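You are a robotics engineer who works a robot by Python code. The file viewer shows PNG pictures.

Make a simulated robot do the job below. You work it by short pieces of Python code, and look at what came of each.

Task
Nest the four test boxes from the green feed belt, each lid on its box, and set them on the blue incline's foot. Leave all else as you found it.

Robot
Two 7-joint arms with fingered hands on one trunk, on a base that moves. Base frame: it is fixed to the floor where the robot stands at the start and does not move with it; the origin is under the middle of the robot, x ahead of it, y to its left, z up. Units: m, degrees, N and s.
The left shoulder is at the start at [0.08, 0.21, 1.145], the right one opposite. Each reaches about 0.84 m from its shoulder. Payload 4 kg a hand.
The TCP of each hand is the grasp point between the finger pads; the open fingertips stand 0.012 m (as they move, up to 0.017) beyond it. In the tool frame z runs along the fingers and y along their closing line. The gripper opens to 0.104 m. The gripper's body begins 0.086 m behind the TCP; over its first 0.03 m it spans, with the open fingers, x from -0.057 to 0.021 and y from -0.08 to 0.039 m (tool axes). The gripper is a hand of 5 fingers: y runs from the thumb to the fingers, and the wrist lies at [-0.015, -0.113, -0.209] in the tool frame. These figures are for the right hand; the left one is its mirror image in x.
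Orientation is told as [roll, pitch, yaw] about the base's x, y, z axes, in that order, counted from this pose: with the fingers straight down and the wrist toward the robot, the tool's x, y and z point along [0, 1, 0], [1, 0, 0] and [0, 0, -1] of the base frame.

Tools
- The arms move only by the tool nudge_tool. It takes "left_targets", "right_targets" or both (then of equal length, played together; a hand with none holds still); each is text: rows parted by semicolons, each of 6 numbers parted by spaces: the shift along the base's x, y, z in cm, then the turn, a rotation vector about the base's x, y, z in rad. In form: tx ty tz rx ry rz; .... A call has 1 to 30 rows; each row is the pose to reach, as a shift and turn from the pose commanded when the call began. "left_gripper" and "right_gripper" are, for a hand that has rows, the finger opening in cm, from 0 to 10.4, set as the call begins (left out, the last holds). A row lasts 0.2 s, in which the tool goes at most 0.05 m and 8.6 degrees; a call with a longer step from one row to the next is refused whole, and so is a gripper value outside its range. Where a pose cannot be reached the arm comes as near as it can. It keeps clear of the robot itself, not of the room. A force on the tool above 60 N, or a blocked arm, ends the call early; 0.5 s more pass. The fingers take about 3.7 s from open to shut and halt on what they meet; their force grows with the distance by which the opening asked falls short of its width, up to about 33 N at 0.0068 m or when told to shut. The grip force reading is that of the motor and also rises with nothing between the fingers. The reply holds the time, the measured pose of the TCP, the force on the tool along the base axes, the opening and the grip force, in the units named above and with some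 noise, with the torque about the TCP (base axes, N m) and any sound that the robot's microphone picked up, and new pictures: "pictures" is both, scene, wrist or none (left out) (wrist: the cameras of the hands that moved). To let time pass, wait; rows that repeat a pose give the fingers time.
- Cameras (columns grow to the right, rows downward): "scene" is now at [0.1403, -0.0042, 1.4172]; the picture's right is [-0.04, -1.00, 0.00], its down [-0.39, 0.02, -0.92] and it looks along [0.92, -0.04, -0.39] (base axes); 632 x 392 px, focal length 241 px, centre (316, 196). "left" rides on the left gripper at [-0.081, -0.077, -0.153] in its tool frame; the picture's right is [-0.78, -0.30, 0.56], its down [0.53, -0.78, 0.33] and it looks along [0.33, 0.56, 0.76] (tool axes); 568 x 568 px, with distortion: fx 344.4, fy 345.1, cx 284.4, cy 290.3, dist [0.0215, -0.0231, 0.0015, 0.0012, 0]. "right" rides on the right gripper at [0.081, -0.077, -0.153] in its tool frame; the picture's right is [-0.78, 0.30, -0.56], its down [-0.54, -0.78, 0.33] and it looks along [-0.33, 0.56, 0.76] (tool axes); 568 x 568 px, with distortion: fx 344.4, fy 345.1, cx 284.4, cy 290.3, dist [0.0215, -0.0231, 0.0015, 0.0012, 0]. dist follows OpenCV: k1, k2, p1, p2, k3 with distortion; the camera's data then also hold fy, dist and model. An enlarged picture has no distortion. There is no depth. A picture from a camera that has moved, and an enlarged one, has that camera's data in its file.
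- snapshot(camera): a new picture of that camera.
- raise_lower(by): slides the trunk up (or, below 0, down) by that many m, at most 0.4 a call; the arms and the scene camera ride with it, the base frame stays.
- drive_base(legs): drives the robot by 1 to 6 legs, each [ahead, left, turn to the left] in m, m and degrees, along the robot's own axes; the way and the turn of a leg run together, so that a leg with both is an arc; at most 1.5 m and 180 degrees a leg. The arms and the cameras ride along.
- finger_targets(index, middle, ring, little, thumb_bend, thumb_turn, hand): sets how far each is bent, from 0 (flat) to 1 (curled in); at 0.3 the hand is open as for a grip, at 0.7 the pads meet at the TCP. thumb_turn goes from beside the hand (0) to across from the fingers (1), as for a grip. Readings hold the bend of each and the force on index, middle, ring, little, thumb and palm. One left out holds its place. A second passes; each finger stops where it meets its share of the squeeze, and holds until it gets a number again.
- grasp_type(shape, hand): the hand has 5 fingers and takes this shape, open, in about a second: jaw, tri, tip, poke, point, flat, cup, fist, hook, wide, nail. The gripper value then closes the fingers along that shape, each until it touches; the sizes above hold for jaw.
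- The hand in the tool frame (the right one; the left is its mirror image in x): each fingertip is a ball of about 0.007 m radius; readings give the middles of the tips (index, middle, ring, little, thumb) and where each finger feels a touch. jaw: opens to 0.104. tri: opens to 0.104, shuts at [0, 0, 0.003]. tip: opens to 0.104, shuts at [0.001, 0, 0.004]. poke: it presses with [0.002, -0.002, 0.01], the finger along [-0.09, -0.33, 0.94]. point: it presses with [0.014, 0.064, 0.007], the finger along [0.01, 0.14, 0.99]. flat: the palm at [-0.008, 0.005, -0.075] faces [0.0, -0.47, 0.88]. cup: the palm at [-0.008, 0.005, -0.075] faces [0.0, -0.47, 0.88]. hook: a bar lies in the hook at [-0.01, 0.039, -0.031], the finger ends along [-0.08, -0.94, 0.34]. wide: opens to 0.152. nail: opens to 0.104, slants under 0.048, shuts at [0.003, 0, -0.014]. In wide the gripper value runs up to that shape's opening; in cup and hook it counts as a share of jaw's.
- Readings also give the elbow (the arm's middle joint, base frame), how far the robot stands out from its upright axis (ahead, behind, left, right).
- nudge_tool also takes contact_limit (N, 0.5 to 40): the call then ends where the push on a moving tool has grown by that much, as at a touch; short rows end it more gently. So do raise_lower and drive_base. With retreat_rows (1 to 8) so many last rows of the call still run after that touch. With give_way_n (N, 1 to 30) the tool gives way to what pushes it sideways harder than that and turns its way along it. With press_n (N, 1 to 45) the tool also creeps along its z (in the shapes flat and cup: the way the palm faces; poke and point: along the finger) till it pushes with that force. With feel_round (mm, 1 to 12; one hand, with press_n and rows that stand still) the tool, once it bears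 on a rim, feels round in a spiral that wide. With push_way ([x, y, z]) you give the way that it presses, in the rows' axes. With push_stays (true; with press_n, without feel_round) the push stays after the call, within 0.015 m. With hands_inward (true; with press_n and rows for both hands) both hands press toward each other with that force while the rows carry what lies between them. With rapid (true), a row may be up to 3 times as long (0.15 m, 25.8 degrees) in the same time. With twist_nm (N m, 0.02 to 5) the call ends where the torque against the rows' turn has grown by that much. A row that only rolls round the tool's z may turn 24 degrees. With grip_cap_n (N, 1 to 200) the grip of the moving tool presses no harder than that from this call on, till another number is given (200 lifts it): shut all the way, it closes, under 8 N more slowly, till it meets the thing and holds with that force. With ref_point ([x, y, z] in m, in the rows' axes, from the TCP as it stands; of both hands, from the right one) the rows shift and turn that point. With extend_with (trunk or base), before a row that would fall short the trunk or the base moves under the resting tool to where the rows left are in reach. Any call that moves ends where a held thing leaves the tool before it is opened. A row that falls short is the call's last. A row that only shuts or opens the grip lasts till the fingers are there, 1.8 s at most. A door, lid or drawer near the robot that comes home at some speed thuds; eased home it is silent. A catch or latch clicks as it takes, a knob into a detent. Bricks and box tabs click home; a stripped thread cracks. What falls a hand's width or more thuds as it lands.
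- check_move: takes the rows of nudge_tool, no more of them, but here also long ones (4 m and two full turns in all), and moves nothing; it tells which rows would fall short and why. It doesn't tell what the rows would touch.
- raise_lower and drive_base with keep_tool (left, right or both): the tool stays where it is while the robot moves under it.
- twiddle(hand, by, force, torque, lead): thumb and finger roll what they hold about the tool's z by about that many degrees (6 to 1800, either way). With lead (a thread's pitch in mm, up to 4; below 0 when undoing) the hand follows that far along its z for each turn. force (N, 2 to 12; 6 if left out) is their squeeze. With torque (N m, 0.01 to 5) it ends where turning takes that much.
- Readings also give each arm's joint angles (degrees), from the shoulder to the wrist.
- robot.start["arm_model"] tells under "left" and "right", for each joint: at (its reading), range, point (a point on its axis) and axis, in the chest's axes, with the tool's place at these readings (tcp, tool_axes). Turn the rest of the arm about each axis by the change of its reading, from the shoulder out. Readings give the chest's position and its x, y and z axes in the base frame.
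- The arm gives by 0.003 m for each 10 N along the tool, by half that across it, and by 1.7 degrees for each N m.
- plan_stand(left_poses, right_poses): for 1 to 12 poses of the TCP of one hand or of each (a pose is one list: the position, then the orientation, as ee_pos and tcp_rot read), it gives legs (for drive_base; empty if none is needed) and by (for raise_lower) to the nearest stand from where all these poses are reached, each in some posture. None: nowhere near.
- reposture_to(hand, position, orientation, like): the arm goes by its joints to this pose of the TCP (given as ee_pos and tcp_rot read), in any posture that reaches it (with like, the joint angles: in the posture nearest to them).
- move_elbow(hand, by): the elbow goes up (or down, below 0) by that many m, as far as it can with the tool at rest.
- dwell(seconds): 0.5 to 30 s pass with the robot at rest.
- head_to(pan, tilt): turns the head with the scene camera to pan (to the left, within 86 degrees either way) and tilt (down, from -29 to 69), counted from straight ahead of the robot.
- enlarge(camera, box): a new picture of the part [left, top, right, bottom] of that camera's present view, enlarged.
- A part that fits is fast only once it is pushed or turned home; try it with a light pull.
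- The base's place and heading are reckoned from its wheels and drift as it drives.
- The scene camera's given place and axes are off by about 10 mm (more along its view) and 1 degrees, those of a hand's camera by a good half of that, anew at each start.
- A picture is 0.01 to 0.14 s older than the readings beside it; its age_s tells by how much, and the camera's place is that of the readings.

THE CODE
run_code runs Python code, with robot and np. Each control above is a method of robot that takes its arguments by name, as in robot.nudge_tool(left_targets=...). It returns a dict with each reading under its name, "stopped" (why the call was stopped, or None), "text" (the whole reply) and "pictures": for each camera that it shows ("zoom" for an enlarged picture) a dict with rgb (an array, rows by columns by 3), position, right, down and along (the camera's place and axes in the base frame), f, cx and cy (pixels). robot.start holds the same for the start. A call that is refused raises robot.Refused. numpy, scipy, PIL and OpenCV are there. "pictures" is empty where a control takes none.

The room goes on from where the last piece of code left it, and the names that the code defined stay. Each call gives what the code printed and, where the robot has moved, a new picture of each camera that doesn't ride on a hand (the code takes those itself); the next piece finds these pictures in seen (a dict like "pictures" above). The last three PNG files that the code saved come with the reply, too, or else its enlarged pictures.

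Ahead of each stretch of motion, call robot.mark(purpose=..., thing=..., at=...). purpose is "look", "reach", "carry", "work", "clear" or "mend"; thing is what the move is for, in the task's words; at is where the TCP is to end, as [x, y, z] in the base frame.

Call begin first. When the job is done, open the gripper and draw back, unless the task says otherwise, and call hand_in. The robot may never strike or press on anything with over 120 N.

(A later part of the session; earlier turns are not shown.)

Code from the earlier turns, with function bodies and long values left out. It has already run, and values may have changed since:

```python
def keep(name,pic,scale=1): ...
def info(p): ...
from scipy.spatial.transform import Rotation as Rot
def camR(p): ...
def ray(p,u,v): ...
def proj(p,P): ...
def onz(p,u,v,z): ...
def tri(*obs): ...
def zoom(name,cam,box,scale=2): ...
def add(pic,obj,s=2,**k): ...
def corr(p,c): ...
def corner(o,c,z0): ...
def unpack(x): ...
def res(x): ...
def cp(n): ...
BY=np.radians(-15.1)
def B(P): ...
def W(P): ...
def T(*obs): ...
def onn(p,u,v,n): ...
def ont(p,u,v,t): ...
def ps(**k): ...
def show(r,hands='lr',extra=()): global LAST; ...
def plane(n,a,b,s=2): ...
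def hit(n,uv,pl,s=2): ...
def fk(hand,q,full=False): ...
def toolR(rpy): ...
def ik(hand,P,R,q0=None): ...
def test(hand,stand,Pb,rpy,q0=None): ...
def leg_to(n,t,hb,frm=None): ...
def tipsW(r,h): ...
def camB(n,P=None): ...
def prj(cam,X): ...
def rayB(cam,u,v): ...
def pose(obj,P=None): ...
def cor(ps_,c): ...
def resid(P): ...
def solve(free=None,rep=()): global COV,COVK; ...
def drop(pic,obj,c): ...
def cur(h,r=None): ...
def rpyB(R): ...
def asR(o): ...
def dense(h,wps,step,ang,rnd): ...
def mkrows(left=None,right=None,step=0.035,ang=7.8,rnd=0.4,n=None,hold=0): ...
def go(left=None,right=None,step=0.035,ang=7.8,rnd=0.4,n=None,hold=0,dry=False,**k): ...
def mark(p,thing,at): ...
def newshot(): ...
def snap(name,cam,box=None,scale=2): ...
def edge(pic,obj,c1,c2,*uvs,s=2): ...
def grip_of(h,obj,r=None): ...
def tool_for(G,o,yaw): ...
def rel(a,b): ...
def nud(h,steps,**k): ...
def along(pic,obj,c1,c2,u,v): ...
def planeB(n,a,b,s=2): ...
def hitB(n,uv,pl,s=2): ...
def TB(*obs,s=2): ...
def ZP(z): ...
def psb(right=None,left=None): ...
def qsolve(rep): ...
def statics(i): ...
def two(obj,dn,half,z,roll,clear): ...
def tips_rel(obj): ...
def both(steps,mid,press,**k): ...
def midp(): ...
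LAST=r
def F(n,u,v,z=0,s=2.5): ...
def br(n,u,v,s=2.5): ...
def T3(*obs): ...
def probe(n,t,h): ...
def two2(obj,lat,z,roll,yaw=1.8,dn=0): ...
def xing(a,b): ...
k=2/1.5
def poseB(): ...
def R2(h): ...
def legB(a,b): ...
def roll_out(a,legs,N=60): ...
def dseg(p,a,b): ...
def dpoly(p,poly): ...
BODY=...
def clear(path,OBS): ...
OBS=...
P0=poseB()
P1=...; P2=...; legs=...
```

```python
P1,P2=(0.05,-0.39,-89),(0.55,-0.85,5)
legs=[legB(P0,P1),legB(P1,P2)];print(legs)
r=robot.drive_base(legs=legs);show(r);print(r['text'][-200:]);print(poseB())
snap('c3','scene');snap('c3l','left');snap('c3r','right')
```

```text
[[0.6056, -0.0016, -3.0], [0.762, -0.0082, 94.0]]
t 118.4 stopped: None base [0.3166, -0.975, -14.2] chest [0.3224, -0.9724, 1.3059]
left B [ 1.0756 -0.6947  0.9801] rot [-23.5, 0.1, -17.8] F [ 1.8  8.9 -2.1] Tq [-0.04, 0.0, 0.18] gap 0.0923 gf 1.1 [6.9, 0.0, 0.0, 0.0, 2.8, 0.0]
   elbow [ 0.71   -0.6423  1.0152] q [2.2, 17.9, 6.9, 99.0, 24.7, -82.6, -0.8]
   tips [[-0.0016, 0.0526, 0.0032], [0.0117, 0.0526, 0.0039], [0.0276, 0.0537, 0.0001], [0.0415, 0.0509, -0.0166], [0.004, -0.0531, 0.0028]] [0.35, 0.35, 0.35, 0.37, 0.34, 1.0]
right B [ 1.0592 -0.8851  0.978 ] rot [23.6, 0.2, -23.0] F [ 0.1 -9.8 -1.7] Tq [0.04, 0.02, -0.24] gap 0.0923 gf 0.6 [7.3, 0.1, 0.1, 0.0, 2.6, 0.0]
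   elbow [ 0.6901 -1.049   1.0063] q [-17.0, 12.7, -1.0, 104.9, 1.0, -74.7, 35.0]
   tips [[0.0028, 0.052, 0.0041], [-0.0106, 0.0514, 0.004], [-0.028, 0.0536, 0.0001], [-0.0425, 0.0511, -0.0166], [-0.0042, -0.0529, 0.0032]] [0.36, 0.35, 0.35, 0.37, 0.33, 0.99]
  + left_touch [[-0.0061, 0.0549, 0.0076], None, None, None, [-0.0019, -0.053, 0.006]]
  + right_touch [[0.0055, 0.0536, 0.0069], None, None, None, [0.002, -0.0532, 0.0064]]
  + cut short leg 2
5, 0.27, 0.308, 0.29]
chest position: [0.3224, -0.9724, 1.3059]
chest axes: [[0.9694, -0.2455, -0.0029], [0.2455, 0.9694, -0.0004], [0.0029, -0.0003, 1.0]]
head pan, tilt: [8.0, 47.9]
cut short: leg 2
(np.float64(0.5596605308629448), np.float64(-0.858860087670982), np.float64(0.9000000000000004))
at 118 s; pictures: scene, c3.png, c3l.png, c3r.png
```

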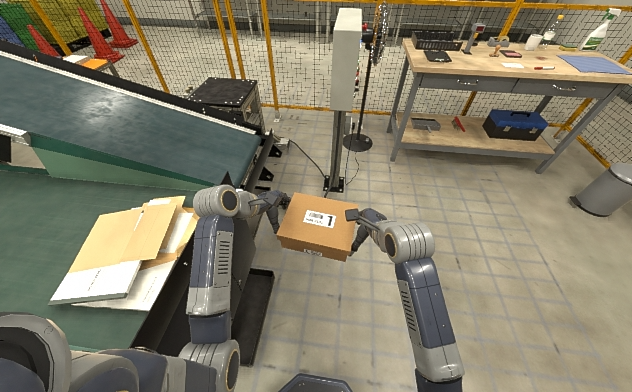

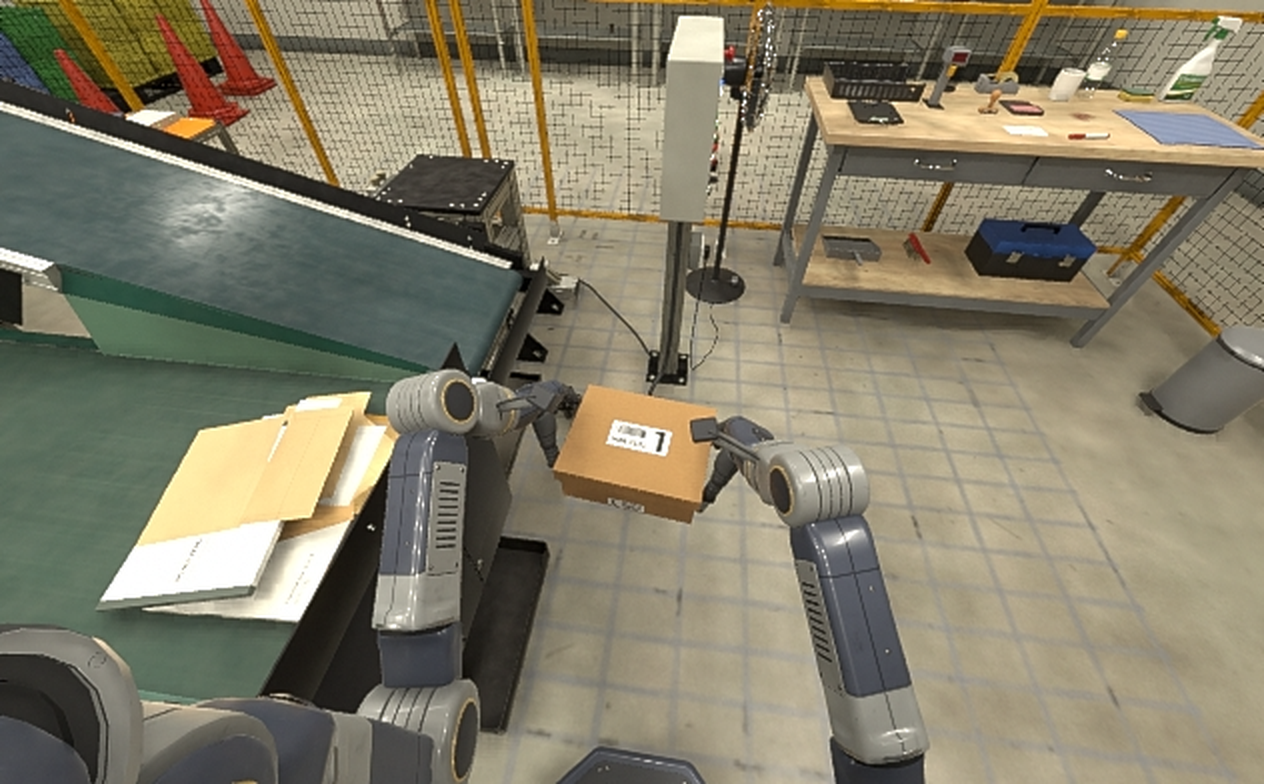

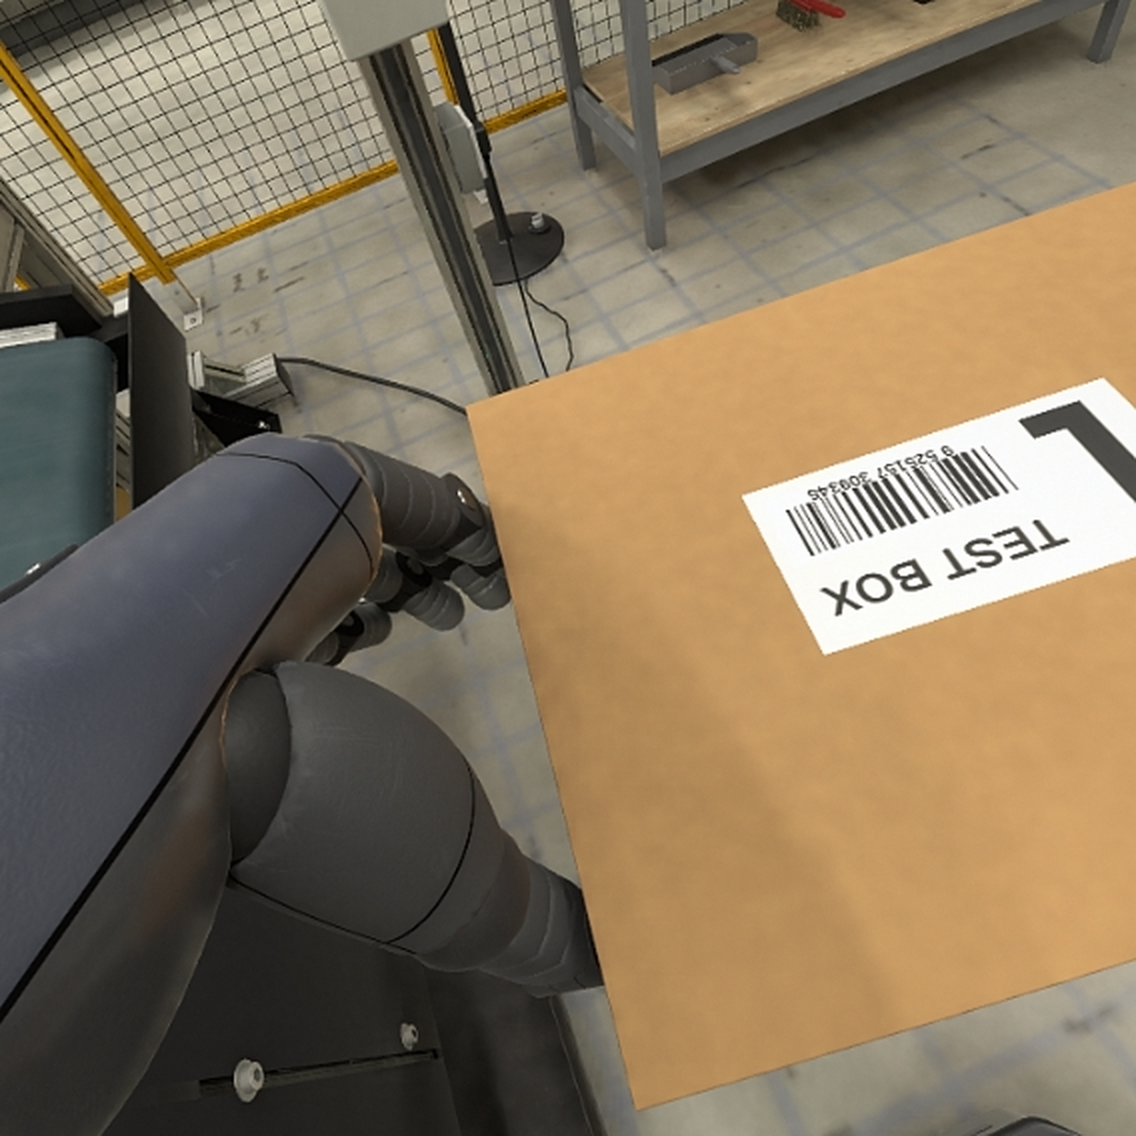

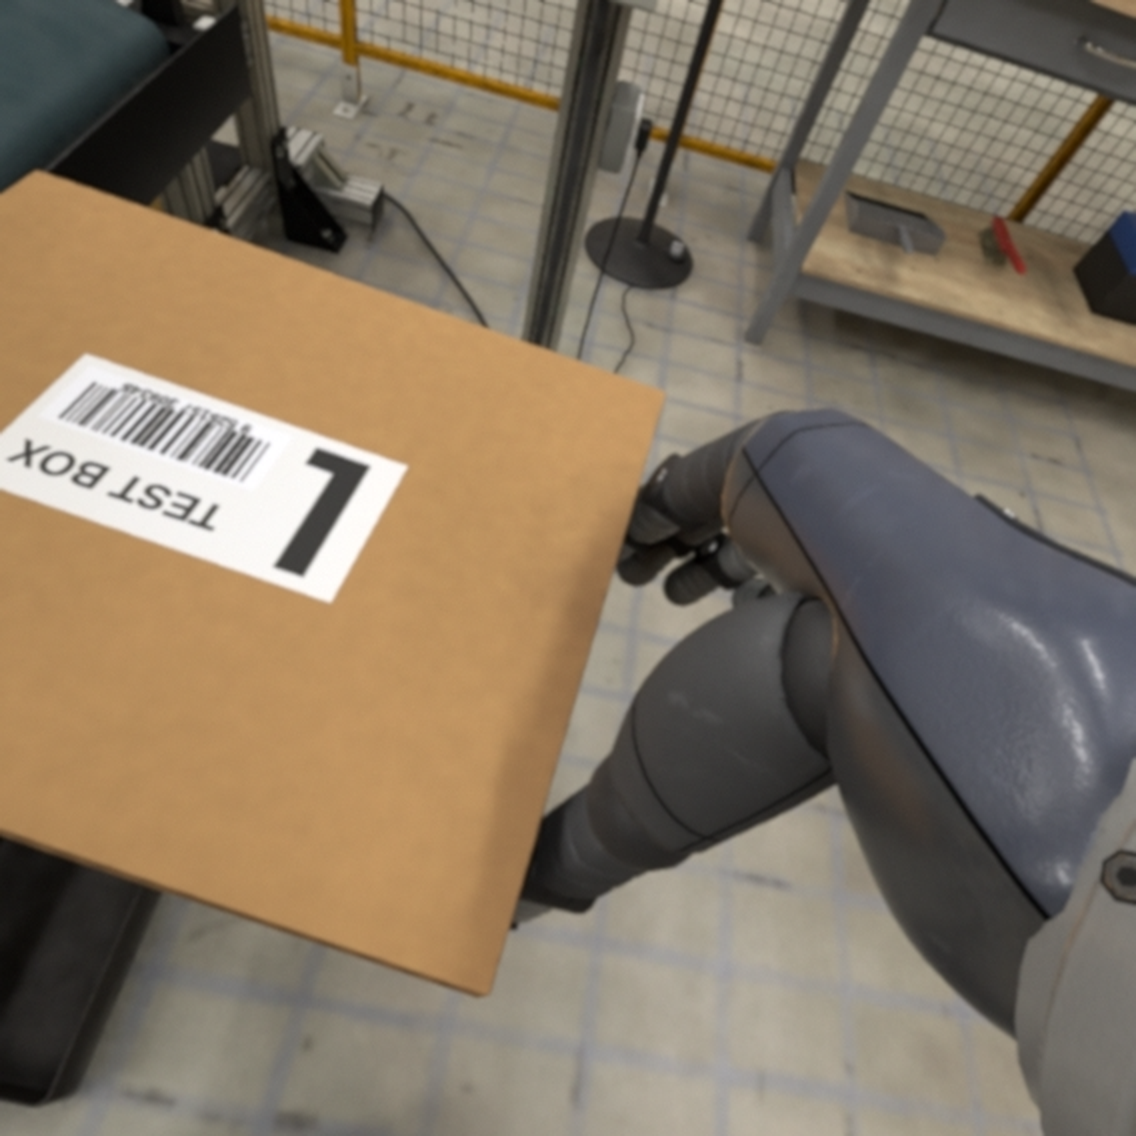

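```python
print([l for l in r['text'].split('\n') if not l.startswith(('left','right'))])
print('ctrl post plate',[F('c3',*p,s=2).round(3).tolist() for p in[(646,381),(686,385),(648,350),(689,355)]])
print('ctrl box low corners',TB(('c3',661,219),('c3l',348,62)),TB(('c3',705,221),('c3l',448,23)))
print('tray',[F('c3',*p,z=0.03,s=2).round(3).tolist() for p in[(549,541),(504,731)]])
print('brackets',[F('c3',*p,s=2).round(3).tolist() for p in[(549,352),(543,363),(565,305),(558,316),(579,283),(541,376)]])
print('bench legs',F('c3',786,322,s=2),F('c3',1079,346,s=2),F('c3l',655,248,s=2),F('c3r',753,343,s=2))
print('panel far corner',hitB('c3',(456,342),ZP(0.933)))
print('rail far top',TB(('c3l',131,273),('c3r',238,5)),TB(('c3',543,257),('c3r',238,5)))
print('belt far corner',TB(('c3l',108,345),('c3r',165,40),('c3',522,274)))
snap('c3z','scene',box=[150,100,330,220])
```

```text
['clock: 118.4', 'trunk travel left (down, up): [-0.681, 0.159]', 'robot x, y, heading: [0.3166, -0.975, -14.2]', 'stands out: [0.595, 0.27, 0.308, 0.29]', 'chest position: [0.3224, -0.9724, 1.3059]', 'chest axes: [[0.9694, -0.2455, -0.0029], [0.2455, 0.9694, -0.0004], [0.0029, -0.0003, 1.0]]', 'head pan, tilt: [8.0, 47.9]', 'cut short: leg 2']
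ctrl post plate [[2.13, -0.688, -0.0], [2.134, -0.864, -0.0], [2.329, -0.672, 0.0], [2.325, -0.863, 0.0]]
ctrl box low corners (array([ 2.0146, -0.7214,  0.8254]), [0.0036, 0.0036]) (array([ 2.0414, -0.8518,  0.816 ]), [0.0024, 0.0024])
tray [[1.335, -0.471, 0.03], [0.817, -0.492, 0.03]]
brackets [[2.243, -0.22, 0.0], [2.168, -0.213, 0.0], [2.595, -0.209, 0.0], [2.504, -0.196, 0.0], [2.793, -0.237, 0.0], [2.088, -0.226, 0.0]]
bench legs [ 2.637 -1.322  0.   ] [ 2.678 -2.687  0.   ] [ 2.638 -1.303  0.   ] [ 2.634 -1.312  0.   ]
panel far corner [ 1.2973 -0.4154  0.933 ]
rail far top (array([ 1.8164, -0.4174,  0.79  ]), [0.0001, 0.0001]) (array([ 1.8132, -0.4186,  0.7911]), [0.0005, 0.0005])
belt far corner (array([ 1.7454, -0.3733,  0.7703]), [0.0045, 0.004, 0.0049])
at 118 s; pictures: c3z.png
```

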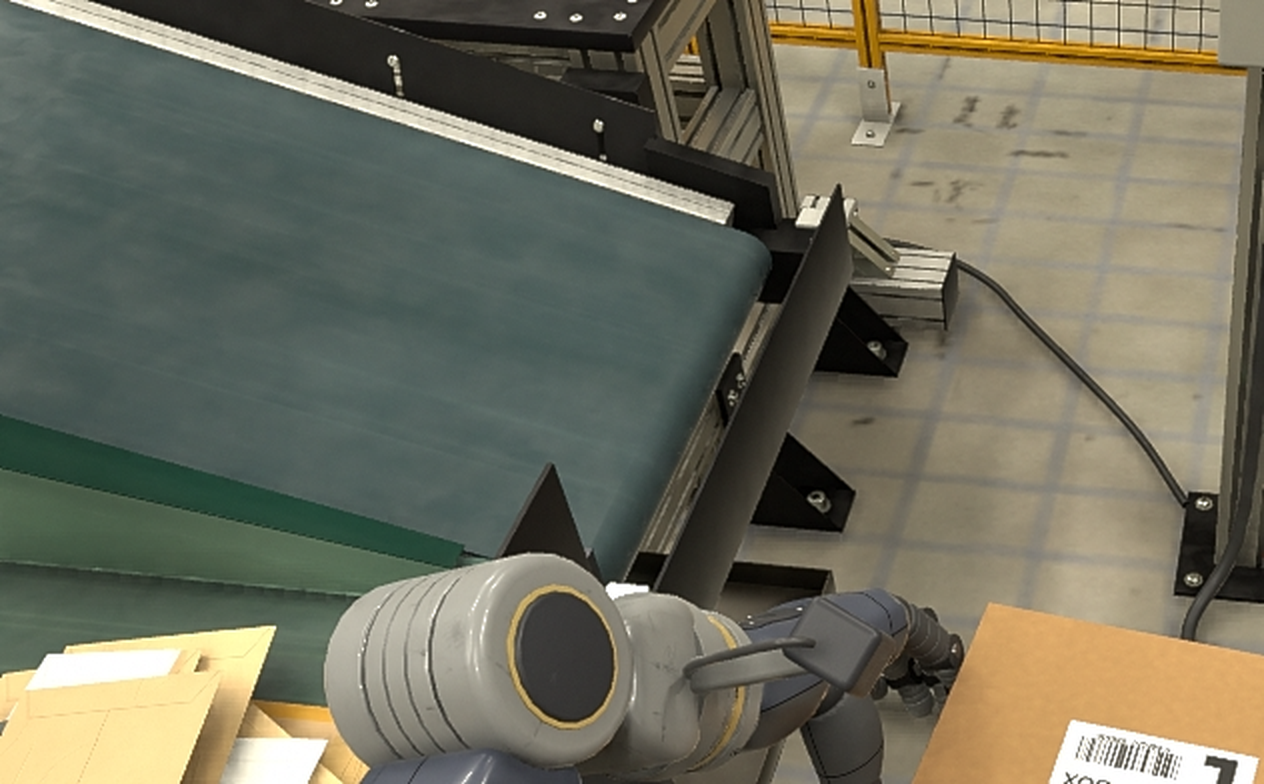

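```python
OBS={'ctrl':([(2.0,-0.72),(2.02,-0.86),(2.4,-0.86),(2.4,-0.7)],1.3),'tray':([(0.817,-0.495),(1.335,-0.471),(1.335,-0.2),(0.817,-0.2)],0.05),'panel':([(0.66,-0.45),(1.30,-0.42)],0.933),'rail':([(1.3,-0.44),(1.816,-0.417)],0.8),'post':([(0.44,-0.46),(0.53,-0.46)],2)}
P0=poseB();P3=(1.60,-0.82,94)
legs=[legB(P0,P3)];print(legs);clear(roll_out(P0,legs),OBS)
```

```text
[[0.8194, -0.8283, 93.1]]
ctrl [(0.111, 'shR'), (0.133, 'elR'), (0.14, 'base'), (0.27, 'faR')]
tray [(0.168, 'base')]
panel [(0.007, 'hL'), (0.136, 'elL'), (0.161, 'base'), (0.266, 'hR')]
rail [(0.123, 'base')]
post [(0.145, 'base'), (0.145, 'shL'), (0.198, 'elL'), (0.3, 'faL')]
at 118 s; pictures: none, as the robot has not moved
```

```python
Pm=(1.15,-0.95,15)
legs=[legB(P0,Pm),legB(Pm,P3)];print(legs);clear(roll_out(P0,legs),OBS)
```

```text
[[0.5735, -0.1723, 14.1], [0.3979, -0.3152, 79.0]]
ctrl [(0.111, 'shR'), (0.133, 'elR'), (0.14, 'base'), (0.177, 'hR')]
tray [(0.145, 'base')]
panel [(0.093, 'hL'), (0.129, 'elL'), (0.151, 'base'), (0.302, 'hR')]
rail [(0.123, 'base')]
post [(0.133, 'base'), (0.137, 'shL'), (0.193, 'elL'), (0.299, 'faL')]
at 118 s; pictures: none, as the robot has not moved
```

```python
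r=robot.drive_base(legs=legs);show(r);print(r['text'][-100:]);print(poseB())
snap('c4','scene');snap('c4l','left');snap('c4r','right')
```

```text
t 125.7 stopped: None base [1.3504, -1.2175, 74.3] chest [1.3519, -1.2155, 1.306]
left B [ 1.4773 -0.3046  0.9814] rot [-23.5, -0.1, 70.6] F [-5.3 -0.2 -1.2] Tq [0.01, 0.01, 0.11] gap 0.0909 gf 0.9 [3.2, 0.1, 0.1, 0.1, 1.8, 0.0]
   elbow [ 1.4179 -0.6666  1.015 ] q [2.4, 17.9, 7.0, 99.1, 24.5, -82.6, -0.7]
   tips [[-0.0046, 0.0534, 0.0042], [0.0117, 0.0526, 0.0039], [0.0276, 0.0537, 0.0001], [0.0415, 0.0509, -0.0166], [0.0027, -0.0527, 0.0028]] [0.35, 0.35, 0.35, 0.37, 0.35, 0.99]
right B [ 1.6696 -0.3284  0.9774] rot [23.1, 0.2, 64.9] F [ 4.2 -0.6 -1.6] Tq [0.01, 0.01, -0.11] gap 0.0923 gf 0.9 [3.4, 0.0, 0.0, 0.0, 1.7, 0.0]
   elbow [ 1.8208 -0.7068  1.0073] q [-17.0, 12.6, -1.0, 105.0, 0.7, -75.0, 35.1]
   tips [[0.0036, 0.0522, 0.0048], [-0.0106, 0.0514, 0.004], [-0.028, 0.0536, 0.0001], [-0.0425, 0.0511, -0.0166], [-0.0036, -0.0523, 0.0027]] [0.36, 0.35, 0.35, 0.37, 0.33, 0.99]
  + left_touch [[-0.0096, 0.0547, 0.0076], None, None, None, [-0.0033, -0.0534, 0.0061]]
  + right_touch [[0.0077, 0.0523, 0.0072], None, None, None, [0.0044, -0.0539, 0.0062]]
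  + cut short leg 2
019], [-0.961, 0.2765, -0.0006], [-0.0001, 0.002, 1.0]]
head pan, tilt: [8.0, 47.9]
cut short: leg 2
(np.float64(1.62093848001173), np.float64(-0.8236776396244242), np.float64(89.39999999999999))
at 126 s; pictures: scene, c4.png, c4l.png, c4r.png
```

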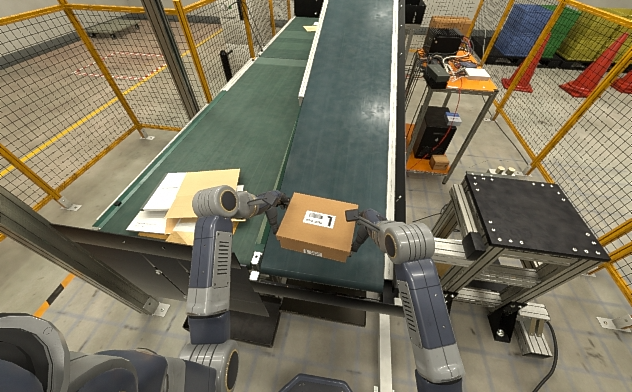

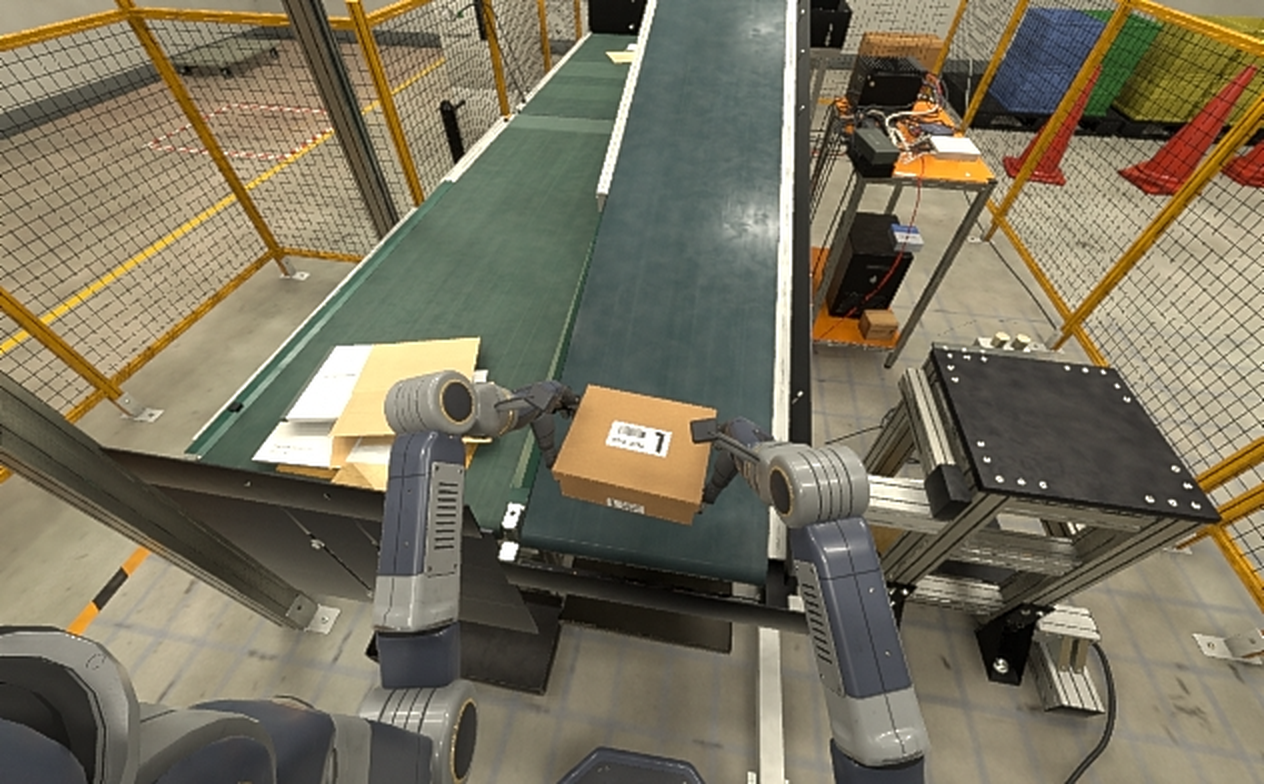

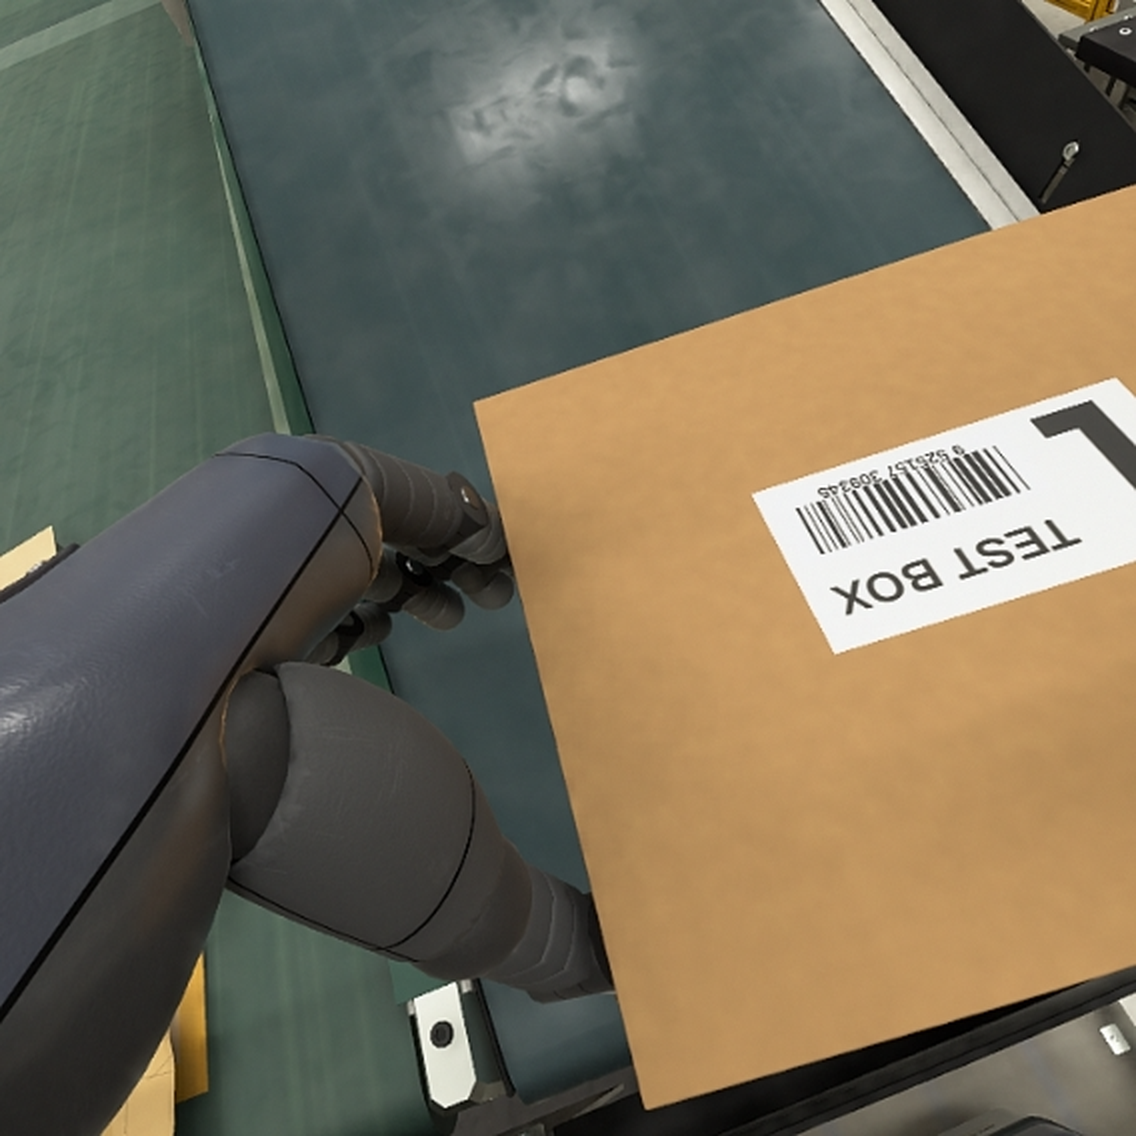

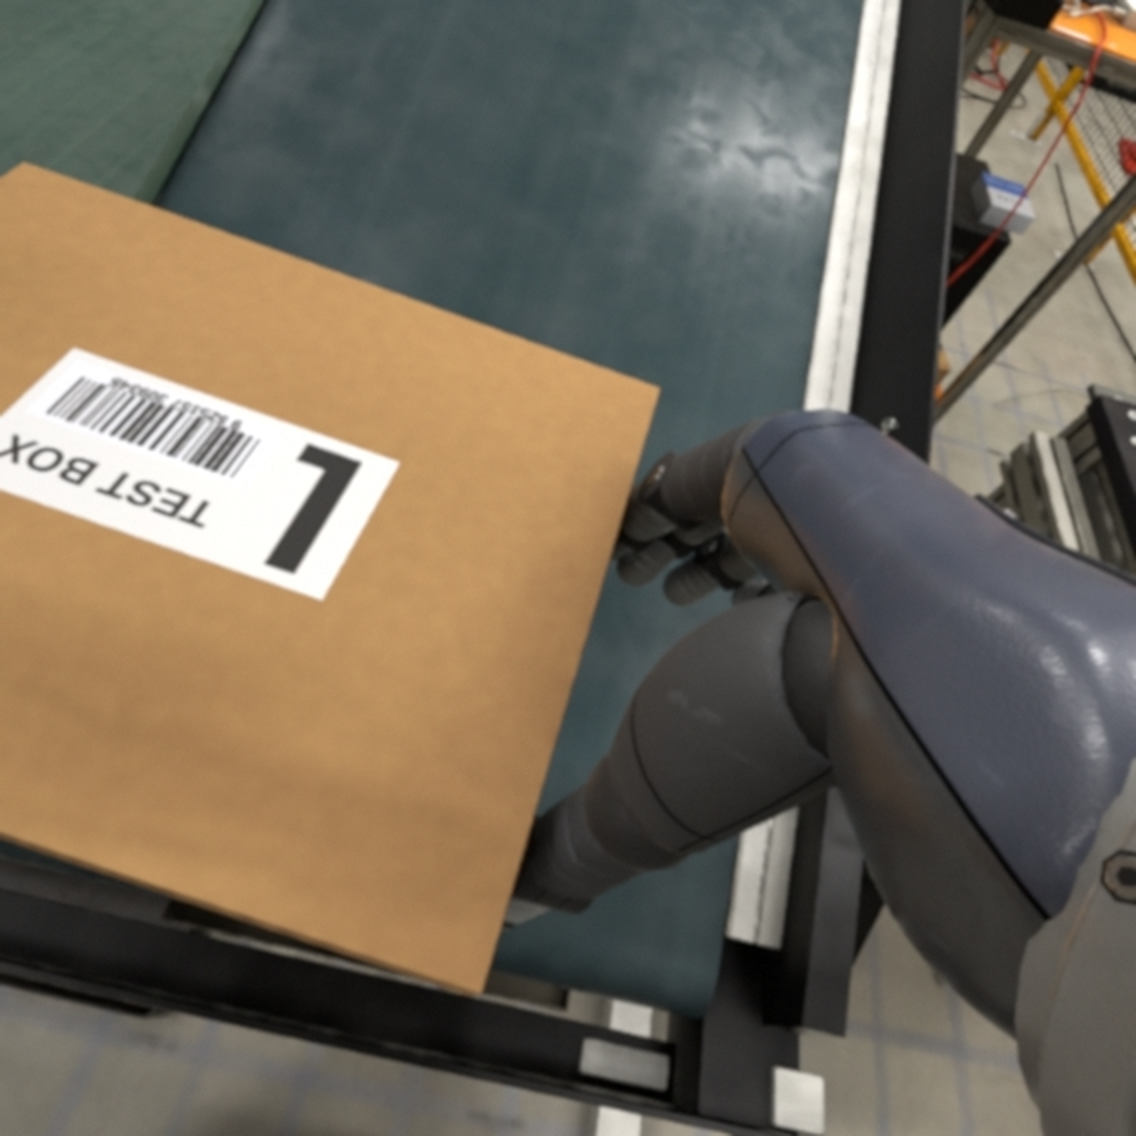

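```python
print('white bar',[F('c4',*p,s=2).round(3).tolist() for p in[(760,630),(780,630),(760,780),(784,780)]],TB(('c4',771,660),('c4r',620,1120)))
snap('c4z','scene',box=[230,150,430,330])
snap('c4z2','scene',box=[260,280,440,392])
```

```text
white bar [[1.945, -0.222, 0.0], [2.004, -0.215, 0.0], [1.924, -0.576, 0.0], [1.984, -0.568, 0.0]] (array([ 1.8209, -0.45  ,  0.5676]), [0.0154, 0.0154])
at 126 s; pictures: c4z.png, c4z2.png
```

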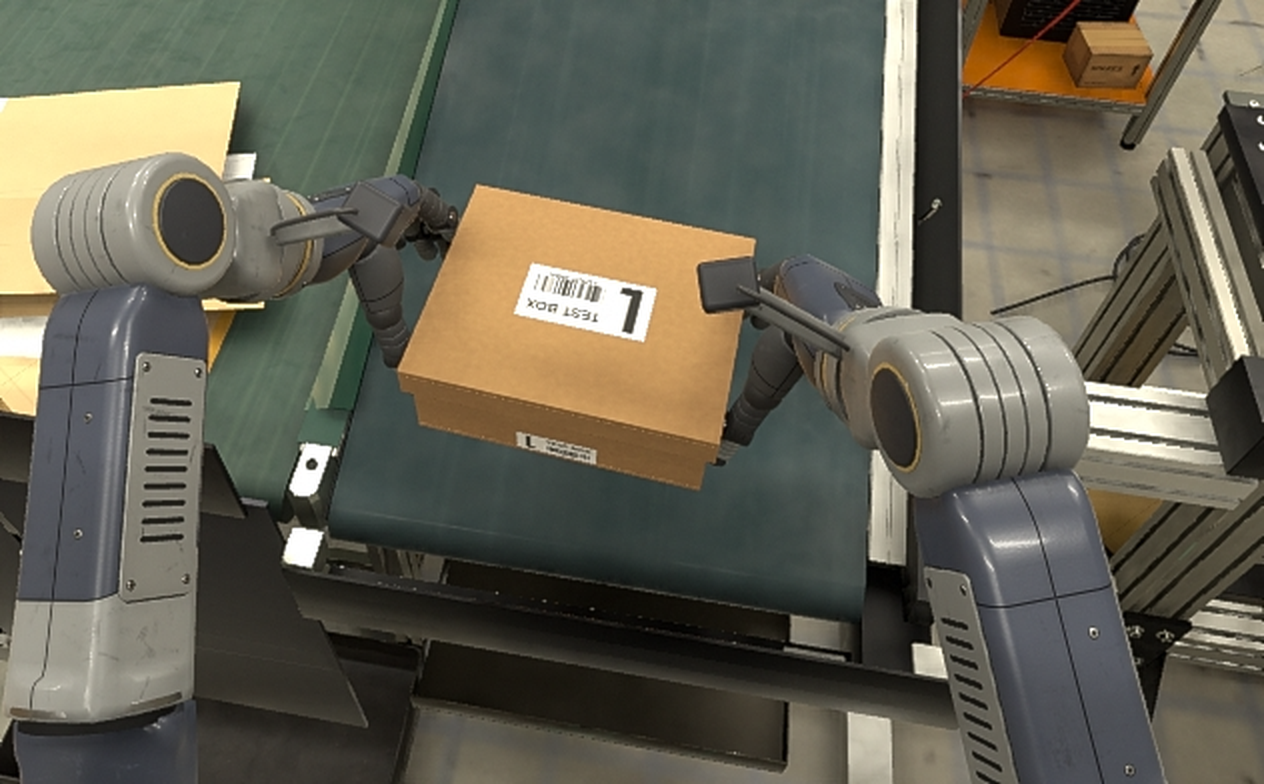

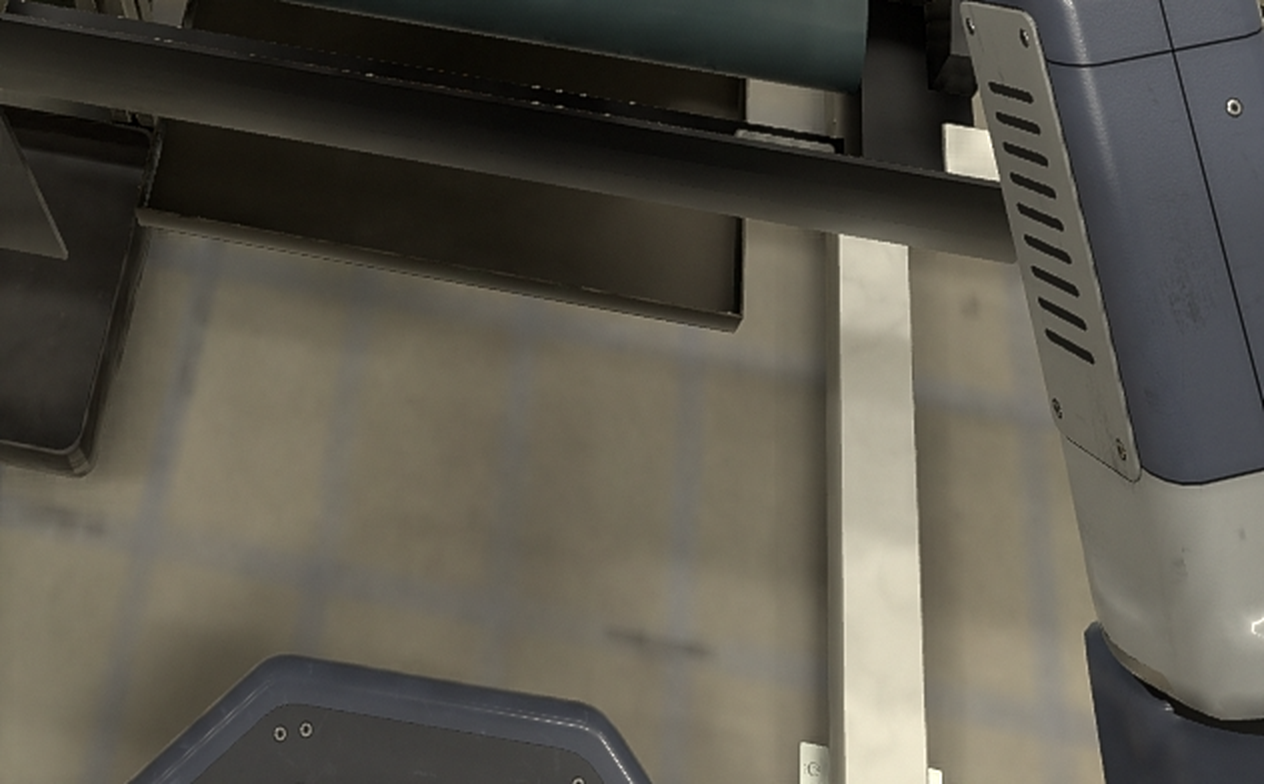

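```python
def lineB(obs):
    Ns=[];Ds=[]
    for n,pts in obs.items():
        rs=[rayB(camB(n),u/2,v/2) for u,v in pts];D=np.array([d for o,d in rs]);N=np.linalg.svd(D)[2][-1];Ns.append(N);Ds.append(N@rs[0][0])
    Ns=np.array(Ns);Ds=np.array(Ds);out=[]
    for t in(-0.35,-0.25,-0.15,0.0,0.2):
        s,*_=np.linalg.lstsq(Ns[:,[0,2]],Ds-Ns[:,1]*t,rcond=None);P=np.array([s[0],t,s[1]]);out.append(P);print(P.round(4),((Ns@P-Ds)*1000).round(1))
    d=out[-1]-out[0];print('yaw',np.degrees(np.arctan2(d[1],d[0])),'slope',np.degrees(np.arcsin(d[2]/np.linalg.norm(d))));return out
EL=lineB({'c4z':[(457,0),(416,175),(358,390),(329,510)],'c4l':[(195,20),(312,430),(380,645),(394,692),(481,985)],'c4r':[(268,0),(160,205)]})
ER=lineB({'c4z':[(887,0),(883,160),(880,305),(870,560)],'c4l':[(820,0),(990,230)],'c4r':[(862,0),(806,405),(726,937)]})
print('bolt',TB(('c4z',312,464),('c4l',441,1034)))
print('alu',TB(('c4z',870,560),('c4r',726,937)),TB(('c4z',905,565),('c4r',781,949)))
print('wall bolt',TB(('c4z',937,204),('c4r',888,424),('c4l',1071,150)))
LC=[TB(('c4z',477,185),('c4l',474,402),('c4r',23,161)),TB(('c4z',756,240),('c4r',660,387)),TB(('c4z',721,425),('c4r',484,994)),TB(('c4z',398,371),('c4l',645,1110))]
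for c in LC: print(c)
print(midp())
```

```text
[ 1.3841 -0.35    0.7828] [0.5 0.5 0. ]
[ 1.3894 -0.25    0.8138] [0.4 0.4 0. ]
[ 1.3946 -0.15    0.8447] [0.2 0.2 0. ]
[1.4025 0.     0.8911] [-0.1 -0.1 -0. ]
[1.413 0.2   0.953] [-0.4 -0.4 -0. ]
yaw 86.98952726190718 slope 17.1715664350499
[ 1.793 -0.35   0.79 ] [ 0.4 -0.2 -0.6]
[ 1.7966 -0.25    0.8201] [ 0.6 -0.3 -0.8]
[ 1.8002 -0.15    0.8503] [ 0.7 -0.4 -1.1]
[1.8056 0.     0.8955] [ 1.  -0.5 -1.5]
[1.8129 0.2    0.9558] [ 1.4 -0.7 -2. ]
yaw 87.92889452909083 slope 16.772225691421266
bolt (array([ 1.3668, -0.3361,  0.8023]), [0.0009, 0.0009])
alu (array([ 1.7912, -0.3566,  0.7911]), [0.0008, 0.0008]) (array([ 1.8164, -0.3585,  0.7953]), [0.0005, 0.0005])
wall bolt (array([ 1.8409, -0.0916,  0.899 ]), [0.0017, 0.0009, 0.0014])
(array([ 1.4904, -0.2296,  1.022 ]), [0.0014, 0.0012, 0.0004])
(array([ 1.6758, -0.261 ,  1.0272]), [0.0004, 0.0004])
(array([ 1.6564, -0.4042,  1.0388]), [0.0004, 0.0004])
(array([ 1.47  , -0.3793,  1.0182]), [0.0004, 0.0004])
[ 1.5735 -0.3165  0.9794]
at 126 s; pictures: none, as the robot has not moved
```

```python
print('panel corner',hitB('c4z',(213,445),ZP(0.933)))
YI=87.5;SL=17.0
RI=Rot.from_euler('z',YI,degrees=True).as_matrix()@Rot.from_euler('y',-SL,degrees=True).as_matrix()
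UP=RI[:,2];PI0=np.array([1.389,-0.25,0.814]);PLI=(PI0,UP)
def onI(n,t): return np.array([n,t,PI0[2]-(UP[0]*(n-PI0[0])+UP[1]*(t-PI0[1]))/UP[2]])
TG=onI(1.597,-0.215);print(TG,UP)
Rbox=Rot.from_euler('z',83.0,degrees=True).as_matrix()@Rot.from_euler('x',0.6,degrees=True).as_matrix()
rv=Rot.from_matrix(RI@Rbox.T).as_rotvec(degrees=True);m0=midp();m1=TG+UP*(0.025+0.014);print(rv,m1-m0)
N=12;steps=[]
ctrl=m1+UP*0.06
for i in range(1,N+1):
    u=i/N;s=u*u*(3-2*u);P=(1-s)**2*m0+2*s*(1-s)*ctrl+s*s*m1;w=min(1,u/0.85);w=w*w*(3-2*w)
    steps.append(list((P-m0)*1000)+list(rv*w))
print(np.round(steps,1))
L_=[];R_=[]
for s in steps[3::4]:
    Rs=Rot.from_rotvec(s[3:],degrees=True).as_matrix()
    for h,o in(('left',L_),('right',R_)):
        P,R=cur(h);o.append((m0+np.array(s[:3])/1000+Rs@(P-m0),Rs@R))
go(left=L_,right=R_,dry=True)
print('wrists',L_[-1][0]+L_[-1][1]@[0.015,-0.113,-0.209],R_[-1][0]+R_[-1][1]@[-0.015,-0.113,-0.209])
```

```text
panel corner [ 1.3435 -0.3957  0.933 ]
[ 1.597  -0.215   0.8275] [-0.0128 -0.2921  0.9563]
[16.8963 -2.0018  4.3779] [ 0.023   0.0901 -0.1146]
[[   0.9    2.8   -2.3    0.5   -0.1    0.1]
 [   3.2   10.4   -8.5    1.7   -0.2    0.4]
 [   6.4   21.3  -17.9    3.5   -0.4    0.9]
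 [  10.1   33.9  -29.7    5.8   -0.7    1.5]
 [  13.7   46.8  -43.1    8.2   -1.     2.1]
 [  16.9   58.8  -57.3   10.7   -1.3    2.8]
 [  19.4   69.1  -71.5   13.    -1.5    3.4]
 [  21.2   77.3  -84.9   14.9   -1.8    3.9]
 [  22.3   83.3  -96.7   16.2   -1.9    4.2]
 [  22.8   87.2 -106.1   16.9   -2.     4.4]
 [  23.    89.4 -112.4   16.9   -2.     4.4]
 [  23.    90.1 -114.6   16.9   -2.     4.4]]
every row is in reach
left fingertips at the last pose, as now bent (base frame): [[1.409, -0.557, 0.878], [1.396, -0.552, 0.872], [1.381, -0.546, 0.869], [1.36, -0.545, 0.876], [1.377, -0.652, 0.845]]
right fingertips at the last pose, as now bent (base frame): [[1.588, -0.615, 0.877], [1.602, -0.618, 0.871], [1.618, -0.622, 0.868], [1.636, -0.634, 0.876], [1.559, -0.711, 0.845]]
wrists [ 1.3989 -0.3847  1.0078] [ 1.7738 -0.4011  1.009 ]
at 126 s; pictures: scene
```

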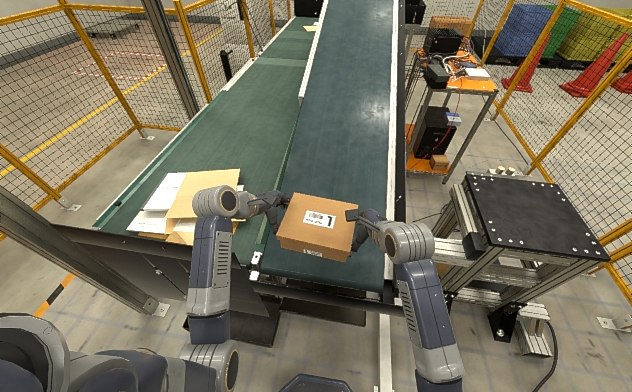

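```python
TG=onI(1.61,-0.215);m0=midp();m1=TG+UP*(0.025+0.014)
steps=[];ctrl=m1+UP*0.06
for i in range(1,N+1):
    u=i/N;s=u*u*(3-2*u);P=(1-s)**2*m0+2*s*(1-s)*ctrl+s*s*m1;w=min(1,u/0.85);w=w*w*(3-2*w)
    steps.append(list((P-m0)*1000)+list(rv*w))
mark('carry','nested test boxes',TG+UP*0.025-RI[:,1]*0.095)
r=both(steps,m0,10)
print('mid rel',((midp()-TG)@RI*1000).round(1))
for h in('left','right'): print(h,((B(tipsW(LAST,h))-TG)@RI*1000).round(1).tolist())
snap('c5z','scene',box=[230,130,430,300]);snap('c5l','left');snap('c5r','right')
```

```text
t 128.4 stopped: None base [1.3504, -1.2176, 74.2] chest [1.353, -1.2154, 1.305]
left B [ 1.5156 -0.2214  0.8653] rot [-24.7, -17.0, 75.6] F [-10.1   0.9  -1. ] Tq [-0.05, -0.07, 0.12] gap 0.0909 gf 1.0 [6.1, 0.0, 0.0, 0.1, 3.8, 0.0]
   elbow [ 1.4137 -0.6906  1.0085] q [-2.7, 14.0, 4.3, 72.1, 34.3, -34.5, -14.6]
   tips [[-0.0035, 0.0529, 0.0046], [0.0117, 0.0526, 0.0039], [0.0276, 0.0537, 0.0001], [0.0415, 0.0509, -0.0166], [0.0049, -0.0532, 0.0031]] [0.35, 0.35, 0.35, 0.37, 0.35, 1.0]
right B [ 1.7043 -0.2299  0.863 ] rot [23.5, -16.6, 68.7] F [ 9.2  0.5 -1.5] Tq [0.01, 0.07, -0.09] gap 0.0924 gf 0.9 [6.1, 0.1, 0.0, 0.0, 4.0, 0.0]
   elbow [ 1.8258 -0.7036  1.0088] q [-9.4, 12.9, 0.3, 73.5, 13.3, -29.2, 11.0]
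   tips [[0.0034, 0.0511, 0.0038], [-0.0106, 0.0514, 0.004], [-0.0279, 0.0529, 0.0008], [-0.0425, 0.0511, -0.0166], [-0.0054, -0.0533, 0.0032]] [0.36, 0.35, 0.35, 0.37, 0.33, 1.0]
  + left_touch [[-0.0068, 0.0541, 0.0067], None, None, None, [0.0001, -0.0534, 0.0052]]
  + right_touch [[0.0065, 0.0529, 0.0069], None, None, None, [0.0012, -0.0538, 0.0051]]
  + left joints allow a turn about the tool's z of [110.0, -160.0]
  + right joints allow a turn about the tool's z of [160.0, 0.0]
mid rel [ 0.5 -0.4 38. ]
left [[54.0, 91.8, 36.3], [53.0, 106.0, 30.8], [53.2, 122.1, 27.9], [49.4, 141.3, 37.6], [-52.4, 94.4, 34.3]]
right [[51.3, -93.5, 34.4], [50.7, -106.3, 28.9], [51.1, -123.6, 25.3], [48.2, -143.6, 35.8], [-53.5, -95.4, 32.3]]
at 128 s; pictures: scene, c5z.png, c5l.png, c5r.png
```

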